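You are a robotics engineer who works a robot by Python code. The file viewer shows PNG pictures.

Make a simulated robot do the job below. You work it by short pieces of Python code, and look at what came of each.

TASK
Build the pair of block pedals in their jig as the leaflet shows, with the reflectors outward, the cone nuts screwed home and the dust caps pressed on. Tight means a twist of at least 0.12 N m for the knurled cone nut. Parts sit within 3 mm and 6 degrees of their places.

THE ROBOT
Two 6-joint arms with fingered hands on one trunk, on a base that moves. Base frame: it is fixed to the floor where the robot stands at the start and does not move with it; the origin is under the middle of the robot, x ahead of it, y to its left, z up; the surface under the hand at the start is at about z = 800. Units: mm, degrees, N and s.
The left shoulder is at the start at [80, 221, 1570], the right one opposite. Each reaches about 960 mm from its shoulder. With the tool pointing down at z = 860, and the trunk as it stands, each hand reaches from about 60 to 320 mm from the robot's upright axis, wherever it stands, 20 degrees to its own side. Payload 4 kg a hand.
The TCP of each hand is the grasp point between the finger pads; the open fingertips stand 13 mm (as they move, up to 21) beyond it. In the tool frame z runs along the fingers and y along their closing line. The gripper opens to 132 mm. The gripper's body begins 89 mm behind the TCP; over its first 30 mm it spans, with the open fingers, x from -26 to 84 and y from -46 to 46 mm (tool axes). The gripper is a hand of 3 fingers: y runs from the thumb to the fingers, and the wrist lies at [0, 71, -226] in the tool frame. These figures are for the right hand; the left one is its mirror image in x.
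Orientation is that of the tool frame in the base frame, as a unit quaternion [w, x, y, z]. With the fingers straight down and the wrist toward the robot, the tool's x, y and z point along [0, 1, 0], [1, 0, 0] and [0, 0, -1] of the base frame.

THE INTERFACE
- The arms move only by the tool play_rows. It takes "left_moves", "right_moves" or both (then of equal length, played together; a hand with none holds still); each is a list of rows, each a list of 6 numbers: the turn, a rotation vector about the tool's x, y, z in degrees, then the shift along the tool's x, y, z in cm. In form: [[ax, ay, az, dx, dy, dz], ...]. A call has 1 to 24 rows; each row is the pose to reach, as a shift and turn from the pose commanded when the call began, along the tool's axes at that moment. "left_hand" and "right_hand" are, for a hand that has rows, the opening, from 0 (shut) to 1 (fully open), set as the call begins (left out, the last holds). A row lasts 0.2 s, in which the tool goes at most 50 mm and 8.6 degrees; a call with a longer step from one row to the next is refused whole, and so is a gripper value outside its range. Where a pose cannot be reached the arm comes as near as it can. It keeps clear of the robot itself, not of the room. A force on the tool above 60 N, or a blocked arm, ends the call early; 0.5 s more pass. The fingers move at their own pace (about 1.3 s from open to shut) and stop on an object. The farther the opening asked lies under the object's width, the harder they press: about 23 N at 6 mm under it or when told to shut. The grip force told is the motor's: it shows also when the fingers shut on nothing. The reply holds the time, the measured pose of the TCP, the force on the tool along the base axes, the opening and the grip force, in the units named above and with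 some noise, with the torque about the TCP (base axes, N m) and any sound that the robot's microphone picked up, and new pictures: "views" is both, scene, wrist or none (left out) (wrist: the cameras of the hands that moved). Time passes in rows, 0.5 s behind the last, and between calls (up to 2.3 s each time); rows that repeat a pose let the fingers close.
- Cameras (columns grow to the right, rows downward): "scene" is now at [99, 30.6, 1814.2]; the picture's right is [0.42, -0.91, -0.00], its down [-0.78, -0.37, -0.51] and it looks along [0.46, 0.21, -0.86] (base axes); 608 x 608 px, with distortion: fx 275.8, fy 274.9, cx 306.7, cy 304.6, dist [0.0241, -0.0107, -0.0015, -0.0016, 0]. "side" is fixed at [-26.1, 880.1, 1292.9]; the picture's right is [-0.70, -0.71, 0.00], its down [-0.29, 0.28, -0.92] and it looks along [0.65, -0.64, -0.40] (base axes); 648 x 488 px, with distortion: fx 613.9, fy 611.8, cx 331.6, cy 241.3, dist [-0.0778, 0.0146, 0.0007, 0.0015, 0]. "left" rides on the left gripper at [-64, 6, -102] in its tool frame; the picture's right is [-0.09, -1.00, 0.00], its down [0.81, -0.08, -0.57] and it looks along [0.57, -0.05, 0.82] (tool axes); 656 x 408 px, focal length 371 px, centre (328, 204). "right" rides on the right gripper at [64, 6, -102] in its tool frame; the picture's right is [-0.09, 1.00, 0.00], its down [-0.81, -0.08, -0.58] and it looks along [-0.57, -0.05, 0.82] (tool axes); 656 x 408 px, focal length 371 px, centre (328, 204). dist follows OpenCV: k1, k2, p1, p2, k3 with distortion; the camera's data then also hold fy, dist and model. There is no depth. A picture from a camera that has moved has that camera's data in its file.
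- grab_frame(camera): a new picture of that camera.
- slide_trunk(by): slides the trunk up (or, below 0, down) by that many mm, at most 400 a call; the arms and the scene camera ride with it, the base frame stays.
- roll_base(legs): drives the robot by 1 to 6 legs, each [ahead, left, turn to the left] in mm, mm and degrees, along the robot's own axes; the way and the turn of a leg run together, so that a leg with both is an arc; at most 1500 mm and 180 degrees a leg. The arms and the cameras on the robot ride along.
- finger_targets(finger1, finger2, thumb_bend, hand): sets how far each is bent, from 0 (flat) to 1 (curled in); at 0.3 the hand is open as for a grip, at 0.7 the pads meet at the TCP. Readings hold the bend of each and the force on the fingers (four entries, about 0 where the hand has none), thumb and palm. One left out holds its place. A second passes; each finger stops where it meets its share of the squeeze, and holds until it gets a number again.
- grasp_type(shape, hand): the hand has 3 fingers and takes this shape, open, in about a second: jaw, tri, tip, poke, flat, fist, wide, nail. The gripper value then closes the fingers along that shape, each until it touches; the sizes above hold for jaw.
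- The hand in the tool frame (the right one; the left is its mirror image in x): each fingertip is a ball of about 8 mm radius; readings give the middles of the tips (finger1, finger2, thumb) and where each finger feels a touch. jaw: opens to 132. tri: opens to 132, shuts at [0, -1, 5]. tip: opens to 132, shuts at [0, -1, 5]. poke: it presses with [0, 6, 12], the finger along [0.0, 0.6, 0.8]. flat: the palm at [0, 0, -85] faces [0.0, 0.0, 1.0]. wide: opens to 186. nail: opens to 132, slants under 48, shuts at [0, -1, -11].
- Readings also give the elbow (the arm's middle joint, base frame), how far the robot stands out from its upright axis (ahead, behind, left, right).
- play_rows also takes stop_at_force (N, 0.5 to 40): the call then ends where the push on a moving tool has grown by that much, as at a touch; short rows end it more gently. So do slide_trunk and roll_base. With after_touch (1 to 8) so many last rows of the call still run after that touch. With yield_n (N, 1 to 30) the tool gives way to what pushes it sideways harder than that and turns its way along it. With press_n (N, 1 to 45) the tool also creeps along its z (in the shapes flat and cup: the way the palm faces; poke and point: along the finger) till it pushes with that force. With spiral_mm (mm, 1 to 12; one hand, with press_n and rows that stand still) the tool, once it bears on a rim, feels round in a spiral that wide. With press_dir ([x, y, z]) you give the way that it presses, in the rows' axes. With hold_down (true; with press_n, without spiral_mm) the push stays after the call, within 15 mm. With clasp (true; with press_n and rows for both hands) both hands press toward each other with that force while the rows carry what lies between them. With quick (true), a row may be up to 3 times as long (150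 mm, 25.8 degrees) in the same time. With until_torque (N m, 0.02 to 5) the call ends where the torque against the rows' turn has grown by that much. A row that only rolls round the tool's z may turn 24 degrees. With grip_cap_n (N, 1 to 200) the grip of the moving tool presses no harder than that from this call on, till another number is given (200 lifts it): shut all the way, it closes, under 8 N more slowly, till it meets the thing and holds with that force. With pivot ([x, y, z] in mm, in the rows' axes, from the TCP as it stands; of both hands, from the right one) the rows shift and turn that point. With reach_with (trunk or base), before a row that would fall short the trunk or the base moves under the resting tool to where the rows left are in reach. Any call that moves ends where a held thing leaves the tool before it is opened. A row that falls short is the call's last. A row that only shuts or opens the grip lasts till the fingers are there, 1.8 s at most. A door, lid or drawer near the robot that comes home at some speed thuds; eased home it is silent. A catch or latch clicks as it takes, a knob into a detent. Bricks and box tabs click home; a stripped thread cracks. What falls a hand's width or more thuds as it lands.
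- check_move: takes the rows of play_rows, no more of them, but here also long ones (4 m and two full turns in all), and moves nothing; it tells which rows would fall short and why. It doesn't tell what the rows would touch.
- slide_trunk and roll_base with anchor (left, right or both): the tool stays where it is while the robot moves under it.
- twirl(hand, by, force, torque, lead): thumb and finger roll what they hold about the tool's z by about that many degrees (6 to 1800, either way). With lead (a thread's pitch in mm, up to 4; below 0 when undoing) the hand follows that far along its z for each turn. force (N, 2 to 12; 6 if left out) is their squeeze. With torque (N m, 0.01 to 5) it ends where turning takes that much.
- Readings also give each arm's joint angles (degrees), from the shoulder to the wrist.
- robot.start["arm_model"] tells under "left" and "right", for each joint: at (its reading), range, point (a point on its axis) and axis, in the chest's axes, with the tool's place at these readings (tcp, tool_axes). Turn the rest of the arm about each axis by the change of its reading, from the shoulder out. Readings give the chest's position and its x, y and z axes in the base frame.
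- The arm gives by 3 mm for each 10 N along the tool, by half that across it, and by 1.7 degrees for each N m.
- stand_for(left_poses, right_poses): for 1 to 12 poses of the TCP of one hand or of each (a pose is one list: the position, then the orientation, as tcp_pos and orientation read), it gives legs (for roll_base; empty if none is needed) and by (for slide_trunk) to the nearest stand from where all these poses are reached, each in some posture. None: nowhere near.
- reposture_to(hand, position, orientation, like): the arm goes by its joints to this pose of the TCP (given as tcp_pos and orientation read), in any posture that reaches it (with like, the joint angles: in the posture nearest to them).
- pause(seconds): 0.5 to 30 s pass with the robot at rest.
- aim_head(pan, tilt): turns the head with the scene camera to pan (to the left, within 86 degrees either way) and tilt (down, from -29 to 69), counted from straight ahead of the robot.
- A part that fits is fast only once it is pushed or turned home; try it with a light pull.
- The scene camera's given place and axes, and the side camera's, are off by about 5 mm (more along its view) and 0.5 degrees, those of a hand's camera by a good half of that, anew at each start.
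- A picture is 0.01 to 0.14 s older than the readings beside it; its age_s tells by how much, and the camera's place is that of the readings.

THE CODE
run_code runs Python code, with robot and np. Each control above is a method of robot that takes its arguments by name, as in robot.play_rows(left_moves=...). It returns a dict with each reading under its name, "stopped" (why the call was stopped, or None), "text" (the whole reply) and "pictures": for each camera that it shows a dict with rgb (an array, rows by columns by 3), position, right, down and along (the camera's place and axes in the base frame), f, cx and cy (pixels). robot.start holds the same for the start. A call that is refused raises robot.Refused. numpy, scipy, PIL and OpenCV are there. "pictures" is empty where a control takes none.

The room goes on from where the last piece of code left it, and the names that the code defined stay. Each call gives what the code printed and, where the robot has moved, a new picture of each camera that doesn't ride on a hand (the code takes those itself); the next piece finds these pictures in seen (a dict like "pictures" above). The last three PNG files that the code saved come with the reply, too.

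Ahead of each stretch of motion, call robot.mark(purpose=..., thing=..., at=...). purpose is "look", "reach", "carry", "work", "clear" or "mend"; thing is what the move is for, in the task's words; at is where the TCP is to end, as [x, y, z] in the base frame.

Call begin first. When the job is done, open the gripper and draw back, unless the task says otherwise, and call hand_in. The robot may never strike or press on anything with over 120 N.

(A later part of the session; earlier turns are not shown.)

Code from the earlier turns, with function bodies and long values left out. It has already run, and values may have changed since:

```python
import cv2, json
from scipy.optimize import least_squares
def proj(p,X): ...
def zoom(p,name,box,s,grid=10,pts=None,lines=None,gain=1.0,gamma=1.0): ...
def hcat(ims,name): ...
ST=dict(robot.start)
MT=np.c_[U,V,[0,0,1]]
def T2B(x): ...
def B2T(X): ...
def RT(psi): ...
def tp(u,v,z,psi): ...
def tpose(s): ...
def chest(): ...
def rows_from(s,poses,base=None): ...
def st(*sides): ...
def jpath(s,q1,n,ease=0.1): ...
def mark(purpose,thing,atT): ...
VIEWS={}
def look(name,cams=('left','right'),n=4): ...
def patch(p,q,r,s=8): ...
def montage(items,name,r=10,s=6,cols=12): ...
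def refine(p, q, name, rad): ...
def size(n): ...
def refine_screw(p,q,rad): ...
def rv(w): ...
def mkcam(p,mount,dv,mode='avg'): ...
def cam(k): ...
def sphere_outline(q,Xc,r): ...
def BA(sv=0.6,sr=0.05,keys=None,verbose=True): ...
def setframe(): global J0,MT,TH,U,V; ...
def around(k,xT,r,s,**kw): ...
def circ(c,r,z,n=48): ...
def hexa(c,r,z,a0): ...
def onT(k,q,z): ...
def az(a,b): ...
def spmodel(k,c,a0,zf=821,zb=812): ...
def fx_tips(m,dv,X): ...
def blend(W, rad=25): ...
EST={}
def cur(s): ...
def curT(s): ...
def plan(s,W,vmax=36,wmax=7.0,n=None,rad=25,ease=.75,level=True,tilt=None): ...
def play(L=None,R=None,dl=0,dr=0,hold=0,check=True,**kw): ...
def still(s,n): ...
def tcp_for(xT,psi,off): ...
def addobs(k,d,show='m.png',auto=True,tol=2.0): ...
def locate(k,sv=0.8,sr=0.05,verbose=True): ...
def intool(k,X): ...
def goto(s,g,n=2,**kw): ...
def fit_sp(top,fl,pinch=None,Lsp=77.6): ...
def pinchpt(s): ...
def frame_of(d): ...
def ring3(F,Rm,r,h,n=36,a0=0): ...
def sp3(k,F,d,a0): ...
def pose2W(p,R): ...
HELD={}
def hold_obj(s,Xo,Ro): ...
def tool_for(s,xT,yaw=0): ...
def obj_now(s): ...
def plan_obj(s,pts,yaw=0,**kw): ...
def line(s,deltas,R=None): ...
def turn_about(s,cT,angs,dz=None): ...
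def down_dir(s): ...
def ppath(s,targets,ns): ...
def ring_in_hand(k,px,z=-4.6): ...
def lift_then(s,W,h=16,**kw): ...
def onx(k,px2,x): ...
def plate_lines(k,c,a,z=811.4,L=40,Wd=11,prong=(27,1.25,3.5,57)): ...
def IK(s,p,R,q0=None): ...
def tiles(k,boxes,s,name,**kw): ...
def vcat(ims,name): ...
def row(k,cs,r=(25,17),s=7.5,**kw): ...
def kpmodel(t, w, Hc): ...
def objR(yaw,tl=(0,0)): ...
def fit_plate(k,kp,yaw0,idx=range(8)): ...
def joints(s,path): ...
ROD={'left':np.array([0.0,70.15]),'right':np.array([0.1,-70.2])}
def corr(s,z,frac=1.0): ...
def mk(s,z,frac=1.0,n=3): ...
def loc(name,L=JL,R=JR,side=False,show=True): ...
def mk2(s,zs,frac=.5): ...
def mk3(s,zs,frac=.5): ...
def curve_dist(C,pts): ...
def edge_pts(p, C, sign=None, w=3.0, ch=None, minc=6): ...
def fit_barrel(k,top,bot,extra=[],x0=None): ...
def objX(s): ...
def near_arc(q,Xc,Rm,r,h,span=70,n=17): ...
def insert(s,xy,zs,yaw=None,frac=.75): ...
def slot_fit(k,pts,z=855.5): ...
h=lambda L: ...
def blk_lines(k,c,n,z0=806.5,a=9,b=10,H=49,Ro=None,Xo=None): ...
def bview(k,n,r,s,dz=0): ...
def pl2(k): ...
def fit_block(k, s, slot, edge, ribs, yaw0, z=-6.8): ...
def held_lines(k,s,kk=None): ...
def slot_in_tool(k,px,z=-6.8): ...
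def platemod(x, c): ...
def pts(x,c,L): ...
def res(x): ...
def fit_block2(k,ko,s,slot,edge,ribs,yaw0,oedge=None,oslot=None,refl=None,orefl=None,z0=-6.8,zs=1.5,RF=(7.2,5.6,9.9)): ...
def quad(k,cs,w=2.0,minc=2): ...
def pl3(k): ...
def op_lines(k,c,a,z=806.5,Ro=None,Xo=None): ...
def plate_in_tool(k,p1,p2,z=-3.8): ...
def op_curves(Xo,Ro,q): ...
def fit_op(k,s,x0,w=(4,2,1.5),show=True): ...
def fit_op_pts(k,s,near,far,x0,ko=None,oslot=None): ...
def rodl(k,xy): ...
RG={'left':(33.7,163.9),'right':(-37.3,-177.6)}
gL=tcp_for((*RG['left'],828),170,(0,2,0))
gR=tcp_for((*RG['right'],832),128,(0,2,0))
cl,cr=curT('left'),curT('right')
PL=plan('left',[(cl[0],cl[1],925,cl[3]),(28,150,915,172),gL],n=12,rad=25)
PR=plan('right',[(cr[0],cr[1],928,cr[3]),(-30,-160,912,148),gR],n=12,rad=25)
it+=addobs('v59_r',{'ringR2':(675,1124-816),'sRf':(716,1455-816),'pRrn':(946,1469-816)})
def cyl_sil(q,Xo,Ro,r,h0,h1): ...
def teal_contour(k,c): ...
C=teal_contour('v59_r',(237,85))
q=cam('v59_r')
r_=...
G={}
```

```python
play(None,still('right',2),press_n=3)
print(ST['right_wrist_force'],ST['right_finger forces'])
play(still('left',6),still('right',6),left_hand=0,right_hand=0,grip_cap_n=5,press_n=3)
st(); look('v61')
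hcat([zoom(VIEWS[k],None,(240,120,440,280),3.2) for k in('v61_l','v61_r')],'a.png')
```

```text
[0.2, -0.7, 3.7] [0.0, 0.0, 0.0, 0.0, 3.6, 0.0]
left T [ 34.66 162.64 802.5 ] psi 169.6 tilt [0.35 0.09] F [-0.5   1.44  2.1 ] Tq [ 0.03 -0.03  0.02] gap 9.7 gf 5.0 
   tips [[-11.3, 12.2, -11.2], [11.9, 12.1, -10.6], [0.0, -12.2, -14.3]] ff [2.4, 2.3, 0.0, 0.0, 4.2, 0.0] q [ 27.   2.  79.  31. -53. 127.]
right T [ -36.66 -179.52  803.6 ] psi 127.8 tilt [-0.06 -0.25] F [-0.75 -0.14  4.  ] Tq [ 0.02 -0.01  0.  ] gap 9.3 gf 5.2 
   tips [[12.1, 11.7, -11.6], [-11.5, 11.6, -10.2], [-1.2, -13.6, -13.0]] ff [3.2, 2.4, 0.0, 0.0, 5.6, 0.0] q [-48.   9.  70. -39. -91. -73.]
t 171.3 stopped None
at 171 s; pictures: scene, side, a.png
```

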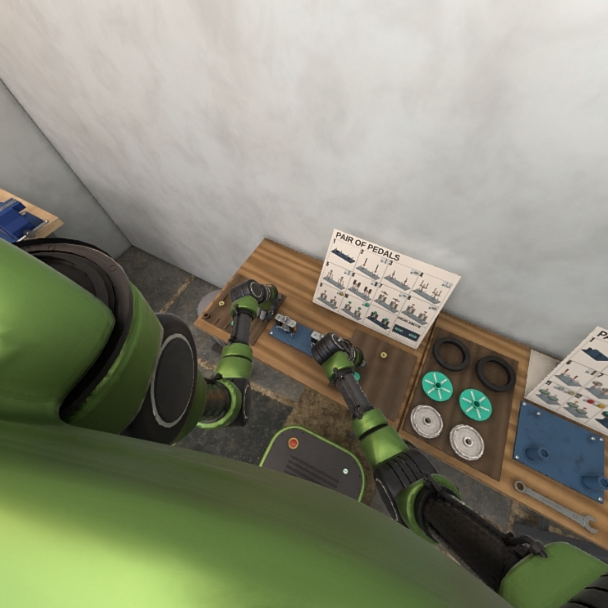

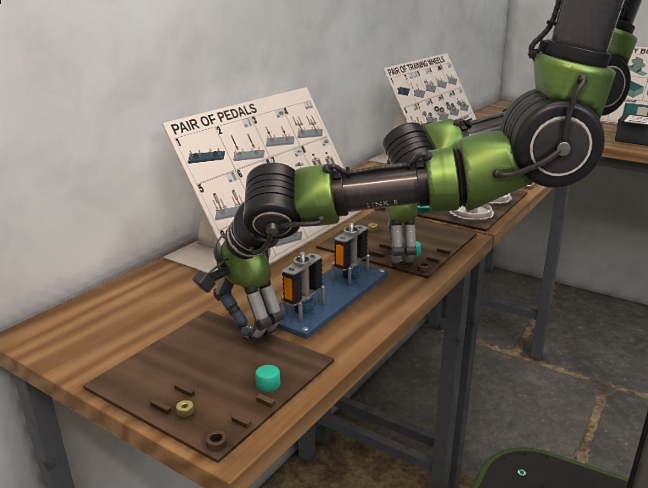

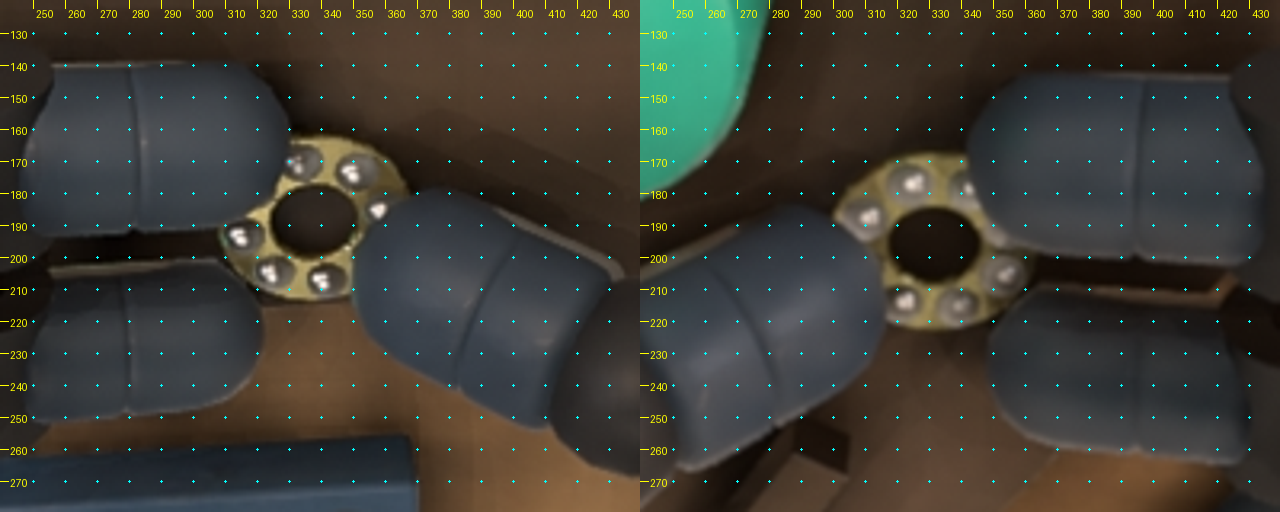

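```python
EST.clear()
hr={'left':ring_in_hand('v61_l',np.array([338,188]),-5),'right':ring_in_hand('v61_r',np.array([331.5,195.6]),-5)}; print(hr)
RODN={'left':(0.3,69.9),'right':(0.3,-70.6)}
cl,cr=curT('left'),curT('right')
gL=tcp_for((*RODN['left'],917),172,hr['left']); gR=tcp_for((*RODN['right'],917),172,hr['right'])
PL=lift_then('left',[(cl[0],cl[1]-4,905,170),(12,105,925,171),gL],n=11,rad=25,h=16)
PR=lift_then('right',[(cr[0],cr[1]+4,903,146),(-12,-105,925,164),gR],n=11,rad=25,h=16)
for P in(PL,PR): print(np.round([[*B2T(p),np.degrees(np.arctan2((MT.T@R)[1,1],(MT.T@R)[0,1]))] for p,R in P]).tolist())
mark('carry','ball rings',gL)
play(PL,PR)
st()
JL4=['pLln','pLlf','sLn','sLf','sRn','sRf','pRrn','pRln','nutR']; JR4=['pRrf','pRrn','sRn','sRf','sLf','sLn','pLlf','pLrf']
loc('v62',JL4,JR4,side=True)
vcat([zoom(VIEWS[k],None,(0,0,656,408),2,grid=0,lines=rodl(k,RODN[s])[:1]) for s,k in(('left','v62_l'),('right','v62_r'))],'a.png')
```

```text
{'left': array([ 0.59, -0.65, -5.  ]), 'right': array([-0.28, -0.34, -5.  ])}
[[35.0, 163.0, 808.0, 170.0], [35.0, 163.0, 818.0, 170.0], [35.0, 162.0, 822.0, 170.0], [35.0, 162.0, 832.0, 170.0], [35.0, 161.0, 848.0, 170.0], [35.0, 160.0, 870.0, 170.0], [33.0, 156.0, 896.0, 170.0], [26.0, 139.0, 912.0, 170.0], [17.0, 117.0, 920.0, 171.0], [9.0, 96.0, 921.0, 171.0], [4.0, 82.0, 916.0, 172.0], [1.0, 73.0, 913.0, 172.0], [-0.0, 71.0, 912.0, 172.0]]
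[[-37.0, -180.0, 810.0, 128.0], [-37.0, -180.0, 820.0, 128.0], [-37.0, -179.0, 823.0, 129.0], [-37.0, -179.0, 834.0, 131.0], [-37.0, -178.0, 853.0, 135.0], [-37.0, -177.0, 878.0, 141.0], [-34.0, -168.0, 901.0, 147.0], [-27.0, -147.0, 912.0, 153.0], [-18.0, -122.0, 919.0, 160.0], [-10.0, -100.0, 921.0, 165.0], [-5.0, -84.0, 917.0, 169.0], [-1.0, -74.0, 913.0, 171.0], [-0.0, -71.0, 912.0, 172.0]]
left T [ -0.04  71.46 912.1 ] psi 172.1 tilt [-0.25 -0.04] F [-0.77  0.68  0.3 ] Tq [-0.01 -0.01  0.01] gap 9.2 gf 4.5 
   tips [[-11.3, 12.2, -11.2], [11.9, 12.1, -10.6], [0.0, -12.2, -14.3]] ff [1.5, 2.0, 0.0, 0.0, 2.9, 0.0] q [ 15. -10. 110.  18. -64. 152.]
right T [  0.87 -72.16 911.4 ] psi 171.9 tilt [-0.04  0.25] F [0.24 0.15 1.1 ] Tq [-0.01  0.01  0.  ] gap 8.7 gf 5.2 
   tips [[12.1, 10.4, -10.9], [-12.4, 10.9, -11.8], [-1.2, -13.6, -13.0]] ff [2.8, 1.7, 0.1, 0.1, 3.9, 0.0] q [ -52.   15.   81.  -36.  -78. -115.]
t 174.4 stopped None
v62_l tool [  0.25  72.42 912.7 ] | reading-vision [-0.29 -0.96 -0.6 ] camdata-vision [-0.24 -0.4  -0.54] rot [-0.01  0.01  0.01] 
   res {'pLln': (0.7, 0.2), 'pLlf': (-1.6, -1.0), 'sRn': (-0.3, -0.2), 'sRf': (-0.4, -0.2), 'pRrn': (0.4, 0.5), 'pRln': (0.4, 0.6)}
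v62_r tool [  0.38 -72.   910.85] | reading-vision [ 0.49 -0.16  0.55] camdata-vision [ 1.14 -0.15  1.83] rot [-0.01  0.    0.  ] 
   res {'pRrf': (3.2, 0.6), 'pRrn': (-2.5, 0.0), 'sRf': (-0.1, -0.9), 'sLf': (-0.1, 0.4), 'sLn': (0.1, 0.3), 'pLlf': (-0.4, -3.1), 'pLrf': (2.3, -0.1)}
at 174 s; pictures: scene, side, m.png, a.png
```

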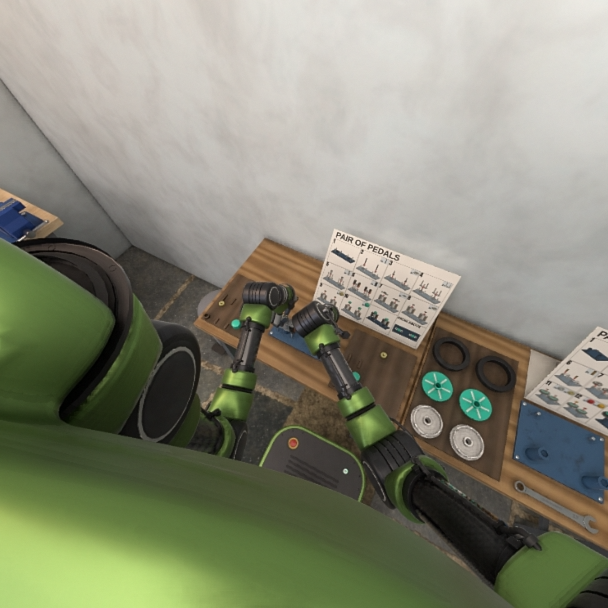

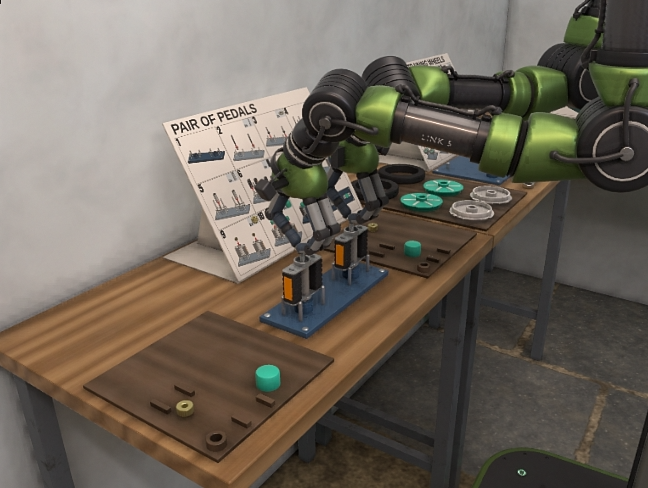

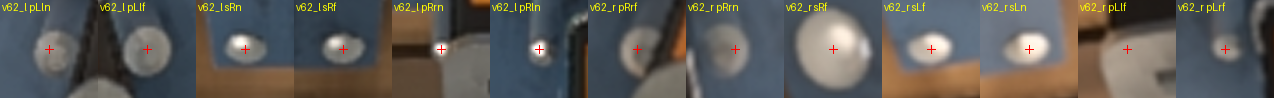

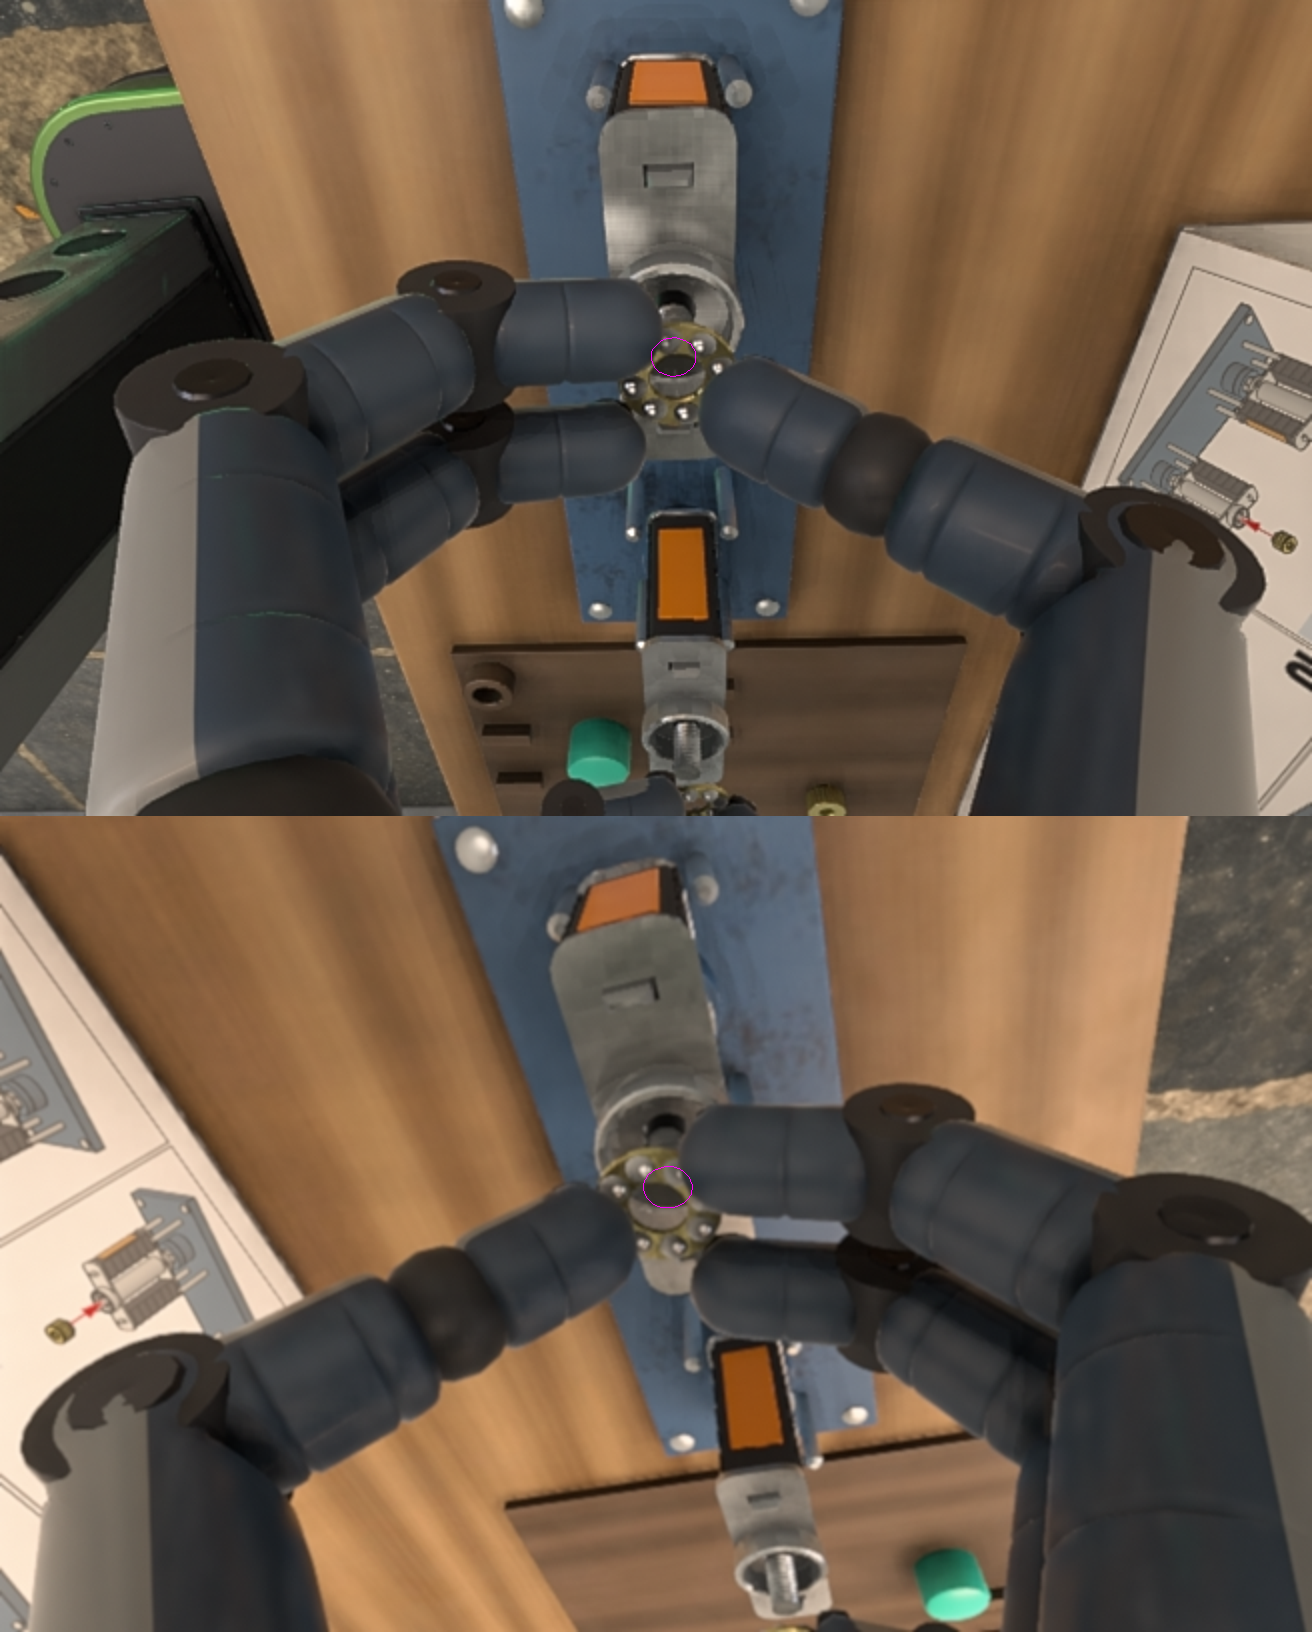

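```python
def cupl(k,xy,z=896.6): return [proj(cam(k),circ(xy,r,z)) for r in(12.85,11)]
hcat([zoom(VIEWS[k],None,(295,120,380,225),7.5,gamma=.65,lines=rodl(k,RODN[s])[:1]+cupl(k,RODN[s])[:1]) for s,k in(('left','v62_l'),('right','v62_r'))],'a.png')
hcat([around('v62_r',(*RODN['left'],900),28,11,gamma=.8,lines=rodl('v62_r',RODN['left'])[:1]+cupl('v62_r',RODN['left'])),around('v62_l',(*RODN['right'],900),28,11,gamma=.8,lines=rodl('v62_l',RODN['right'])[:1]+cupl('v62_l',RODN['right']))],'b.png')
hcat([around('v62_side',(*ROD[s],905),20,15,grid=0,gamma=.8,lines=rodl('v62_side',ROD[s])[:1]) for s in('left','right')],'c.png')
```

```text
at 174 s; pictures: a.png, b.png, c.png
```

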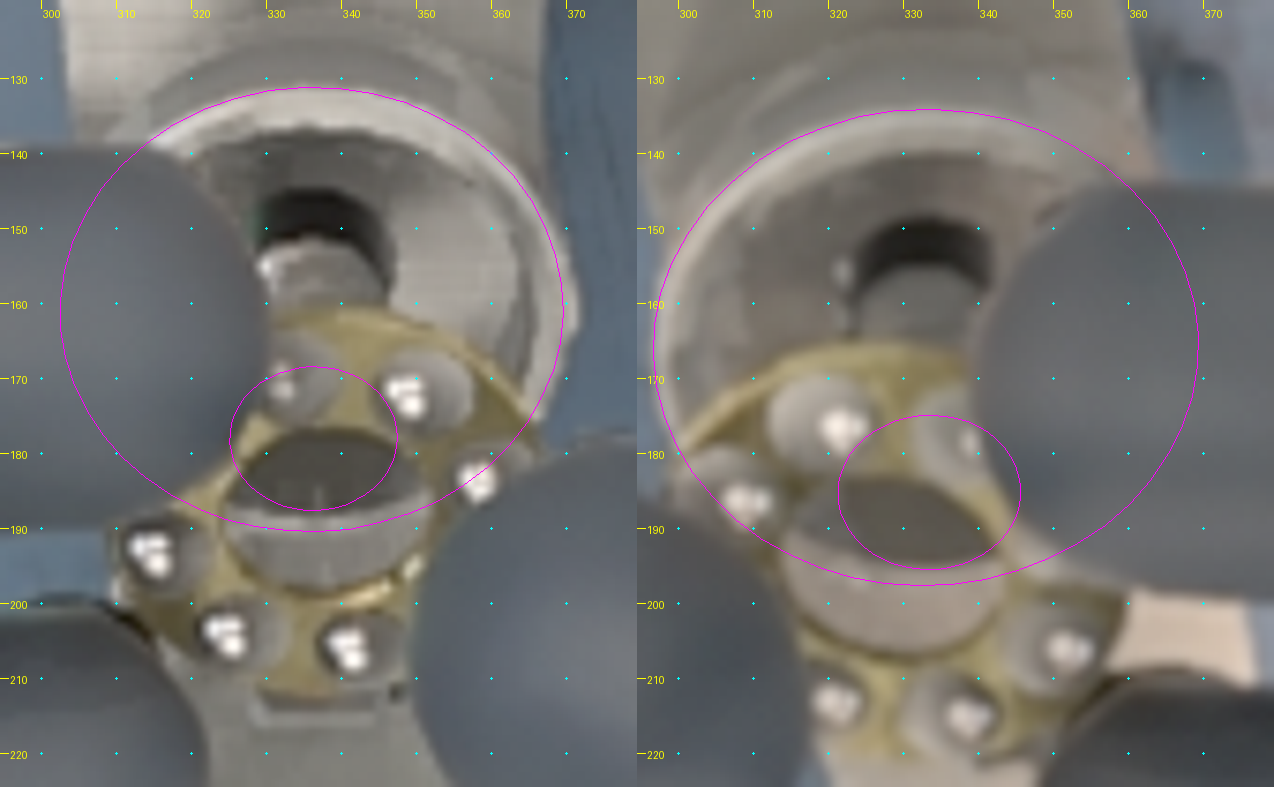

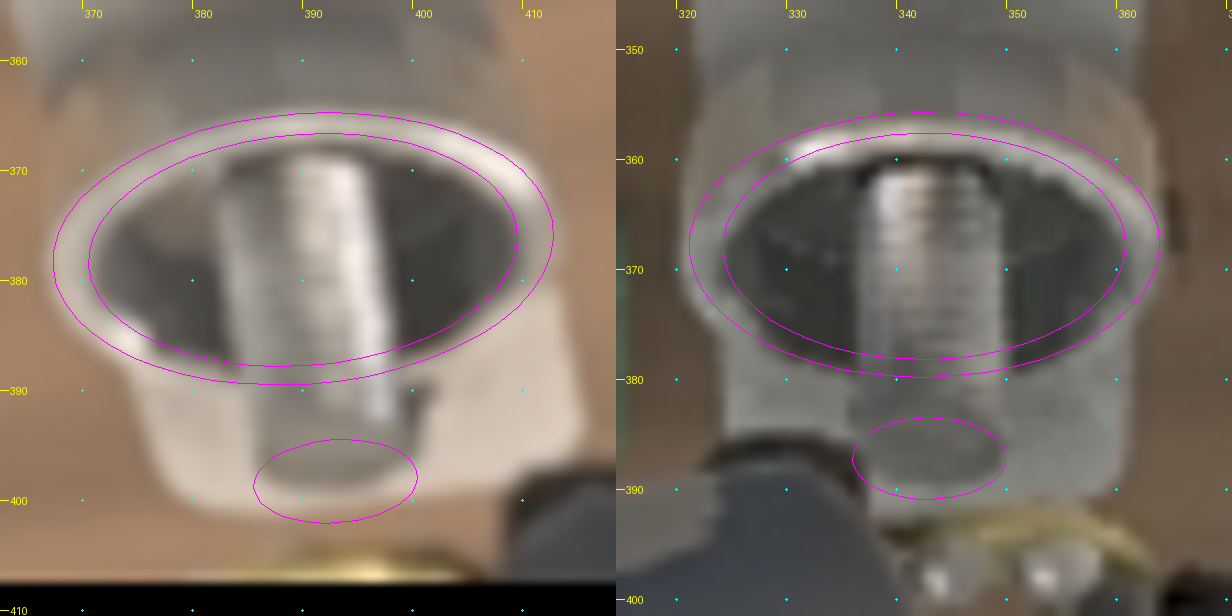

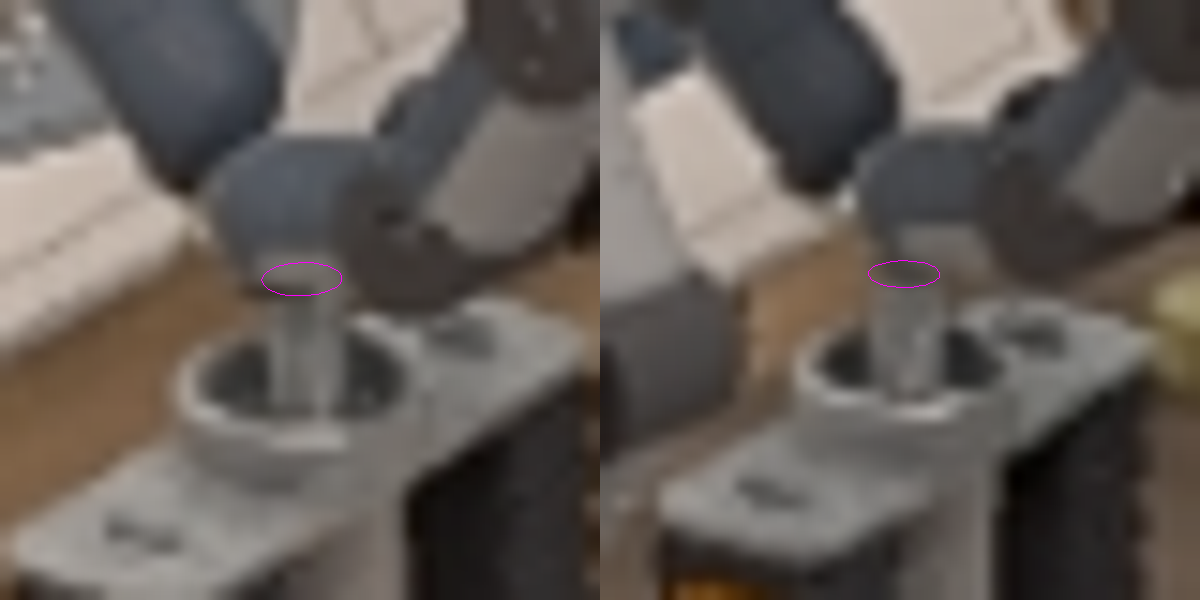

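```python
HELD['left']=(ring_in_hand('v62_l',np.array([338,187.6]),-5),RT(172).T@MT); HELD['right']=(ring_in_hand('v62_r',np.array([328.7,195.0]),-4.8),RT(172).T@MT)
RODN={'left':(0.6,69.9),'right':(0.5,-70.7)}
for s in RODN: print(s,HELD[s][0],obj_now(s))
zs=[915,913.3,912,910.8,909.6,908,905.5,902.5,900.2]
P={s:insert(s,RODN[s],zs[:2],None,.7) for s in RODN}
play(P['left'],P['right'])
loc('v63',['pLln','pLlf','sRn','sRf','pRrn','pRln'],['pRrn','sRf','sLf','sLn','pLrf'],show=False)
for s in RODN: print(s,obj_now(s))
hcat([zoom(VIEWS[k],None,(295,120,380,225),7.5,gamma=.65,lines=rodl(k,RODN[s])[:1]+cupl(k,RODN[s])[:1]) for s,k in(('left','v63_l'),('right','v63_r'))],'a.png')
```

```text
left [ 0.43 -0.63 -5.  ] (array([  0.83,  71.9 , 917.7 ]), array([ 0.21, -0.03]), np.float64(0.15005771756830769))
right [-0.11 -1.19 -4.8 ] (array([  1.59, -72.08, 915.65]), array([ 0.18, -0.19]), np.float64(-0.07047542554004936))
v63_l tool [  0.35  71.3  909.45] | reading-vision [ 0.69 -0.08 -1.25] camdata-vision [-0.86  0.25 -1.82] rot [-0.02  0.01  0.04] 
   res {'pLln': (0.3, 0.1), 'pLlf': (-1.5, -0.4), 'sRn': (-0.1, -0.1), 'sRf': (-0.4, -0.1), 'pRrn': (0.8, 0.3), 'pRln': (0.6, 0.6)}
v63_r tool [ -0.01 -70.64 908.99] | reading-vision [0.44 0.72 0.41] camdata-vision [ 0.67 -1.66  0.44] rot [0.01 0.01 0.02] 
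   res {'pRrn': (-2.9, 0.4), 'sRf': (0.4, -0.5), 'sLf': (-0.1, 0.2), 'sLn': (0.1, 0.2), 'pLrf': (2.4, -0.3)}
left (array([  0.93,  70.78, 914.45]), array([ 0.22, -0.05]), np.float64(0.10374079137778665))
right (array([  1.21, -70.71, 913.78]), array([ 0.24, -0.09]), np.float64(-0.009567765134282799))
at 175 s; pictures: scene, side, a.png
```

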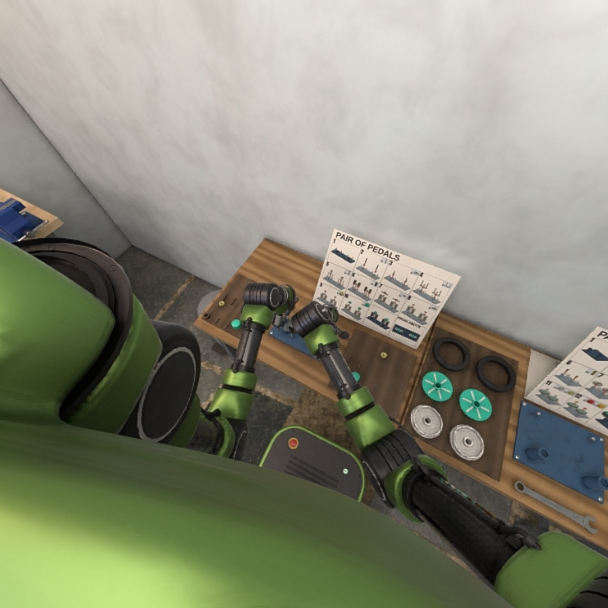

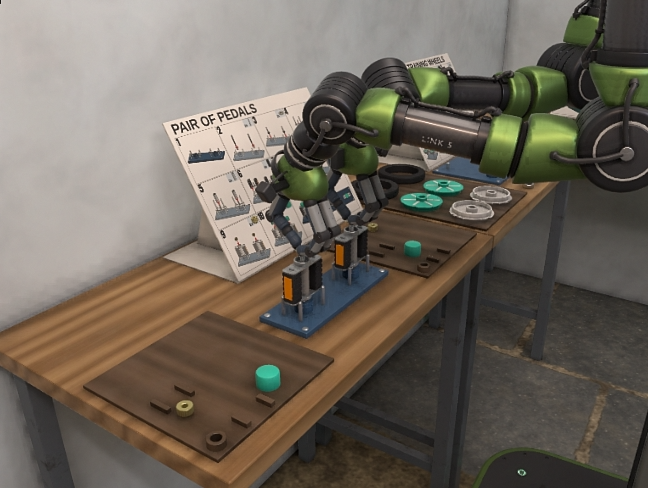

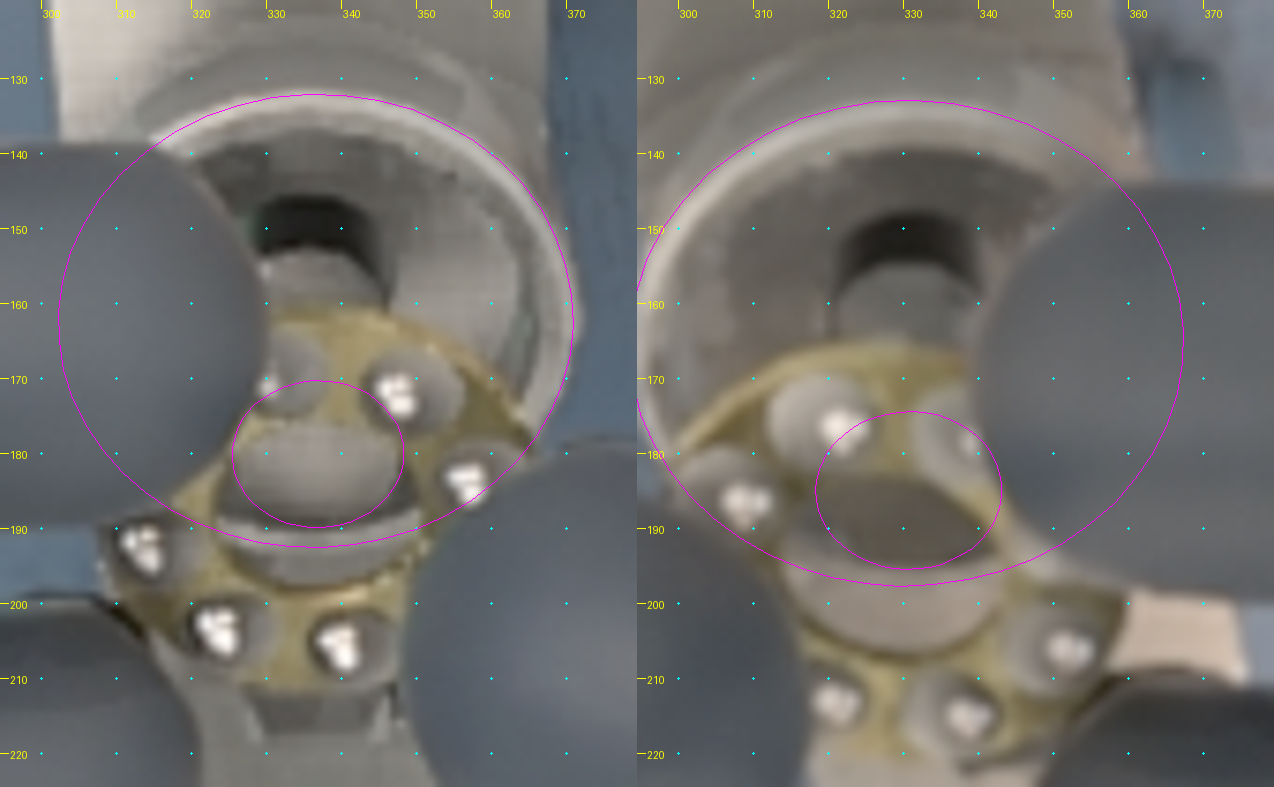

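```python
HELD['left']=(ring_in_hand('v63_l',np.array([336.7,187.6]),-5),HELD['left'][1])
RODN={'left':(0.5,69.8),'right':(0.55,-70.6)}
print(obj_now('left'))
zs=[912.6,911.4,910.2,909,907.5,905,902.5,900.3]
P={s:insert(s,RODN[s],zs,None,.6) for s in RODN}
play(P['left'],P['right'],stop_at_force=2)
st()
loc('v64',['pLln','pLlf','sRn','sRf','pRrn','pRln'],['pRrn','sRf','sLf','sLn','pLrf'],show=False,side=True)
for s in RODN: print(s,obj_now(s))
hcat([zoom(VIEWS[k],None,(290,130,385,235),6.5,gamma=.65,lines=rodl(k,RODN[s])[:1]+cupl(k,RODN[s])[:1]) for s,k in(('left','v64_l'),('right','v64_r'))],'a.png')
hcat([around('v64_side',(*ROD[s],900),20,15,grid=0,gamma=.8) for s in('left','right')],'c.png')
```

```text
(array([  0.5 ,  70.79, 914.45]), array([ 0.22, -0.05]), np.float64(0.10374079137778665))
left T [  0.24  69.45 895.9 ] psi 172.0 tilt [ 0.29 -0.22] F [-0.43  1.32  1.7 ] Tq [-0.01  0.01  0.01] gap 8.5 gf 4.7 
   tips [[-11.9, 10.7, -10.5], [11.7, 12.4, -11.2], [-0.8, -12.0, -12.8]] ff [2.7, 2.0, 0.1, 0.0, 2.8, 0.1] q [ 14. -10. 107.  19. -61. 151.]
right T [ -0.29 -68.12 896.1 ] psi 171.9 tilt [ 0.57 -0.02] F [-0.31 -0.03  0.6 ] Tq [0.01 0.02 0.02] gap 6.2 gf 4.5 
   tips [[11.8, 10.0, -9.8], [-11.8, 10.7, -11.5], [-0.3, -12.1, -11.9]] ff [2.2, 1.8, 0.0, 0.0, 3.7, 0.0] q [ -52.   16.   77.  -37.  -75. -113.]
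t 178.3 stopped None
v64_l tool [  0.87  69.85 894.65] | reading-vision [-0.63 -0.4   1.25] camdata-vision [-0.48 -0.14  0.28] rot [0.   0.01 0.04] 
   res {'pLln': (0.3, 0.0), 'pLlf': (-1.8, -0.2), 'sRn': (-0.1, -0.3), 'sRf': (-0.3, -0.1), 'pRrn': (0.8, 0.1), 'pRln': (0.5, 0.5)}
v64_r tool [ -0.11 -69.32 894.72] | reading-vision [-0.19  1.2   1.38] camdata-vision [ 0.68 -1.3   1.2 ] rot [0.   0.01 0.02] 
   res {'pRrn': (-1.9, 0.6), 'sRf': (0.3, -0.7), 'sLf': (-0.1, 0.2), 'sLn': (0.1, 0.2), 'pLrf': (2.2, -0.6)}
left (array([  0.98,  69.37, 899.65]), array([-0.27,  0.21]), np.float64(0.12265717116148096))
right (array([  1.05, -69.37, 899.53]), array([-0.42,  0.17]), np.float64(-0.011426638694028775))
at 178 s; pictures: scene, side, a.png, c.png
```

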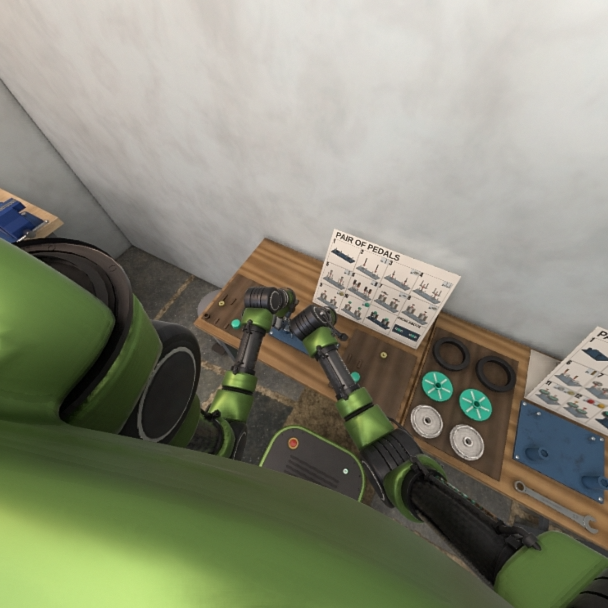

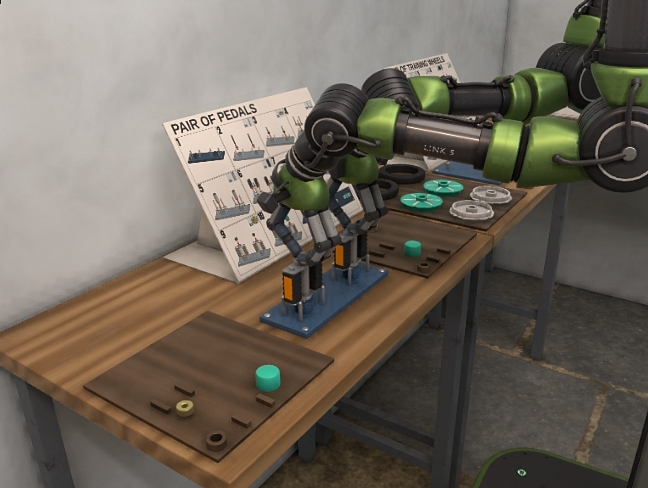

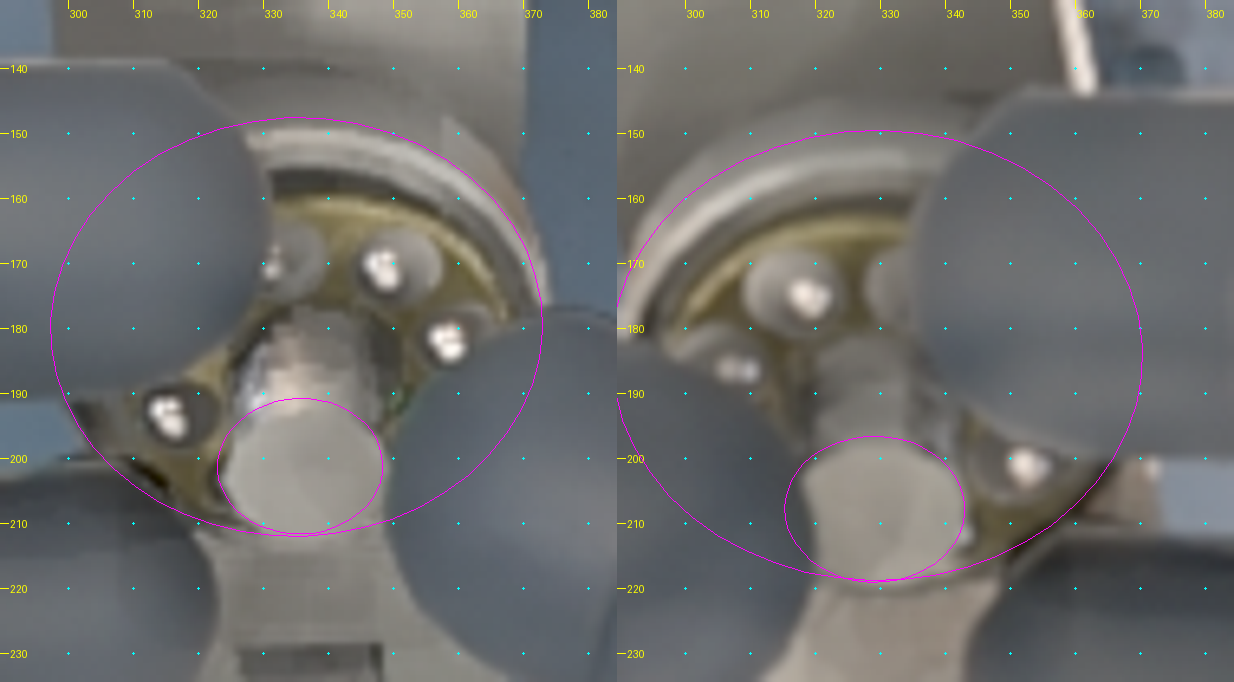

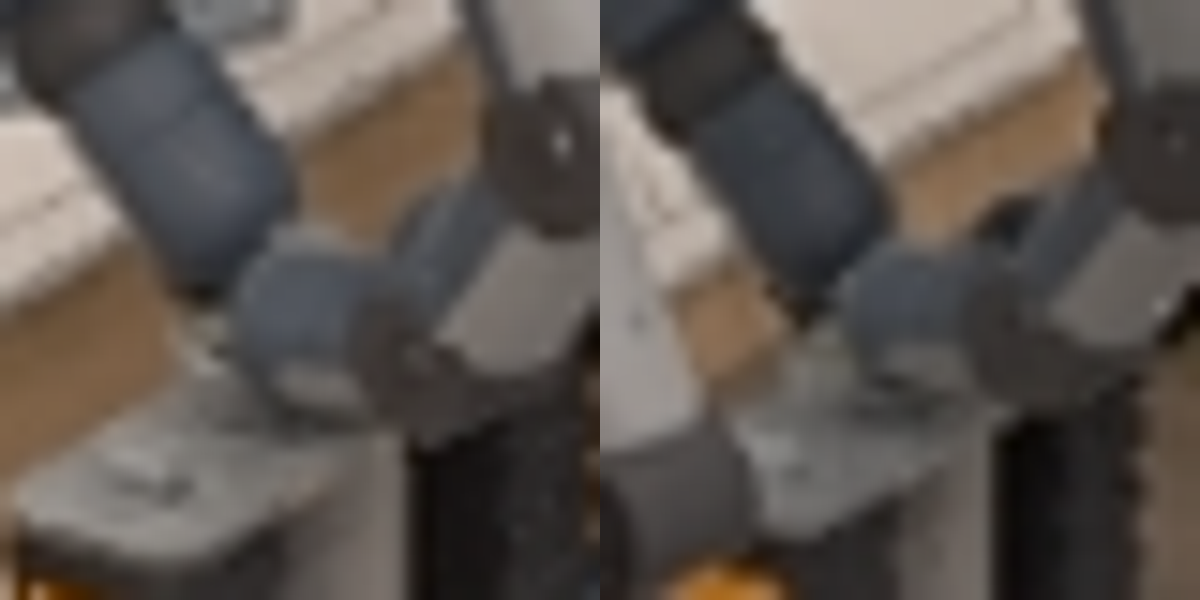

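```python
mark('clear','ball rings',curT('left'))
play(line('left',[(0,0,0),(0,0,0),(0,0,4)]),line('right',[(0,0,0),(0,0,0),(0,0,4)]),left_hand=.26,right_hand=.26)
st()
loc('v65',['pLln','pLlf','sRn','sRf','pRrn','pRln'],['pRrn','sRf','sLf','sLn','pLrf'],show=False,side=True)
hcat([zoom(VIEWS[k],None,(280,115,395,235),5.5,gamma=.75,lines=rodl(k,RODN[s])[:1]+cupl(k,RODN[s])[:1]) for s,k in(('left','v65_l'),('right','v65_r'))],'a.png')
vcat([zoom(VIEWS[k],None,(0,0,656,408),1.5,grid=0) for k in('v65_l','v65_r')],'b.png')
```

```text
left T [  1.88  68.99 897.6 ] psi 172.0 tilt [ 0.29 -0.22] F [ 0.11  0.49 -0.2 ] Tq [-0.02 -0.03  0.01] gap 35.2 gf 0.1 
   tips [[-12.6, 26.3, -11.6], [11.7, 25.7, -11.0], [0.6, -26.0, -11.7]] ff [0.0, 0.1, 0.0, 0.0, 0.0, 0.0] q [ 14. -10. 108.  18. -61. 151.]
right T [ -0.36 -69.33 899.4 ] psi 171.9 tilt [ 0.54 -0.18] F [-0.68  0.15  1.  ] Tq [ 0.01 -0.02 -0.04] gap 33.8 gf 0.0 
   tips [[12.3, 24.8, -10.8], [-12.5, 25.5, -10.2], [-0.4, -26.5, -11.6]] ff [0.0, 0.1, 0.0, 0.0, 0.1, 0.0] q [ -52.   16.   78.  -37.  -76. -113.]
t 180.4 stopped None
v65_l tool [  0.63  69.54 898.11] | reading-vision [ 1.25 -0.56 -0.51] camdata-vision [-1.26 -1.21 -0.23] rot [-0.01  0.01  0.03] 
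   res {'pLln': (0.4, 0.1), 'pLlf': (-2.0, -0.5), 'sRn': (-0.2, -0.1), 'sRf': (-0.4, -0.1), 'pRrn': (0.6, 0.3), 'pRln': (0.5, 0.6)}
v65_r tool [  0.6  -69.53 898.31] | reading-vision [-0.96  0.2   1.09] camdata-vision [ 0.11 -0.52  1.13] rot [-0.01  0.01  0.  ] 
   res {'pRrn': (-1.7, 0.8), 'sRf': (0.4, -1.3), 'sLf': (-0.3, 0.0), 'sLn': (0.0, -0.1), 'pLrf': (2.1, -0.0)}
at 180 s; pictures: scene, side, a.png, b.png
```

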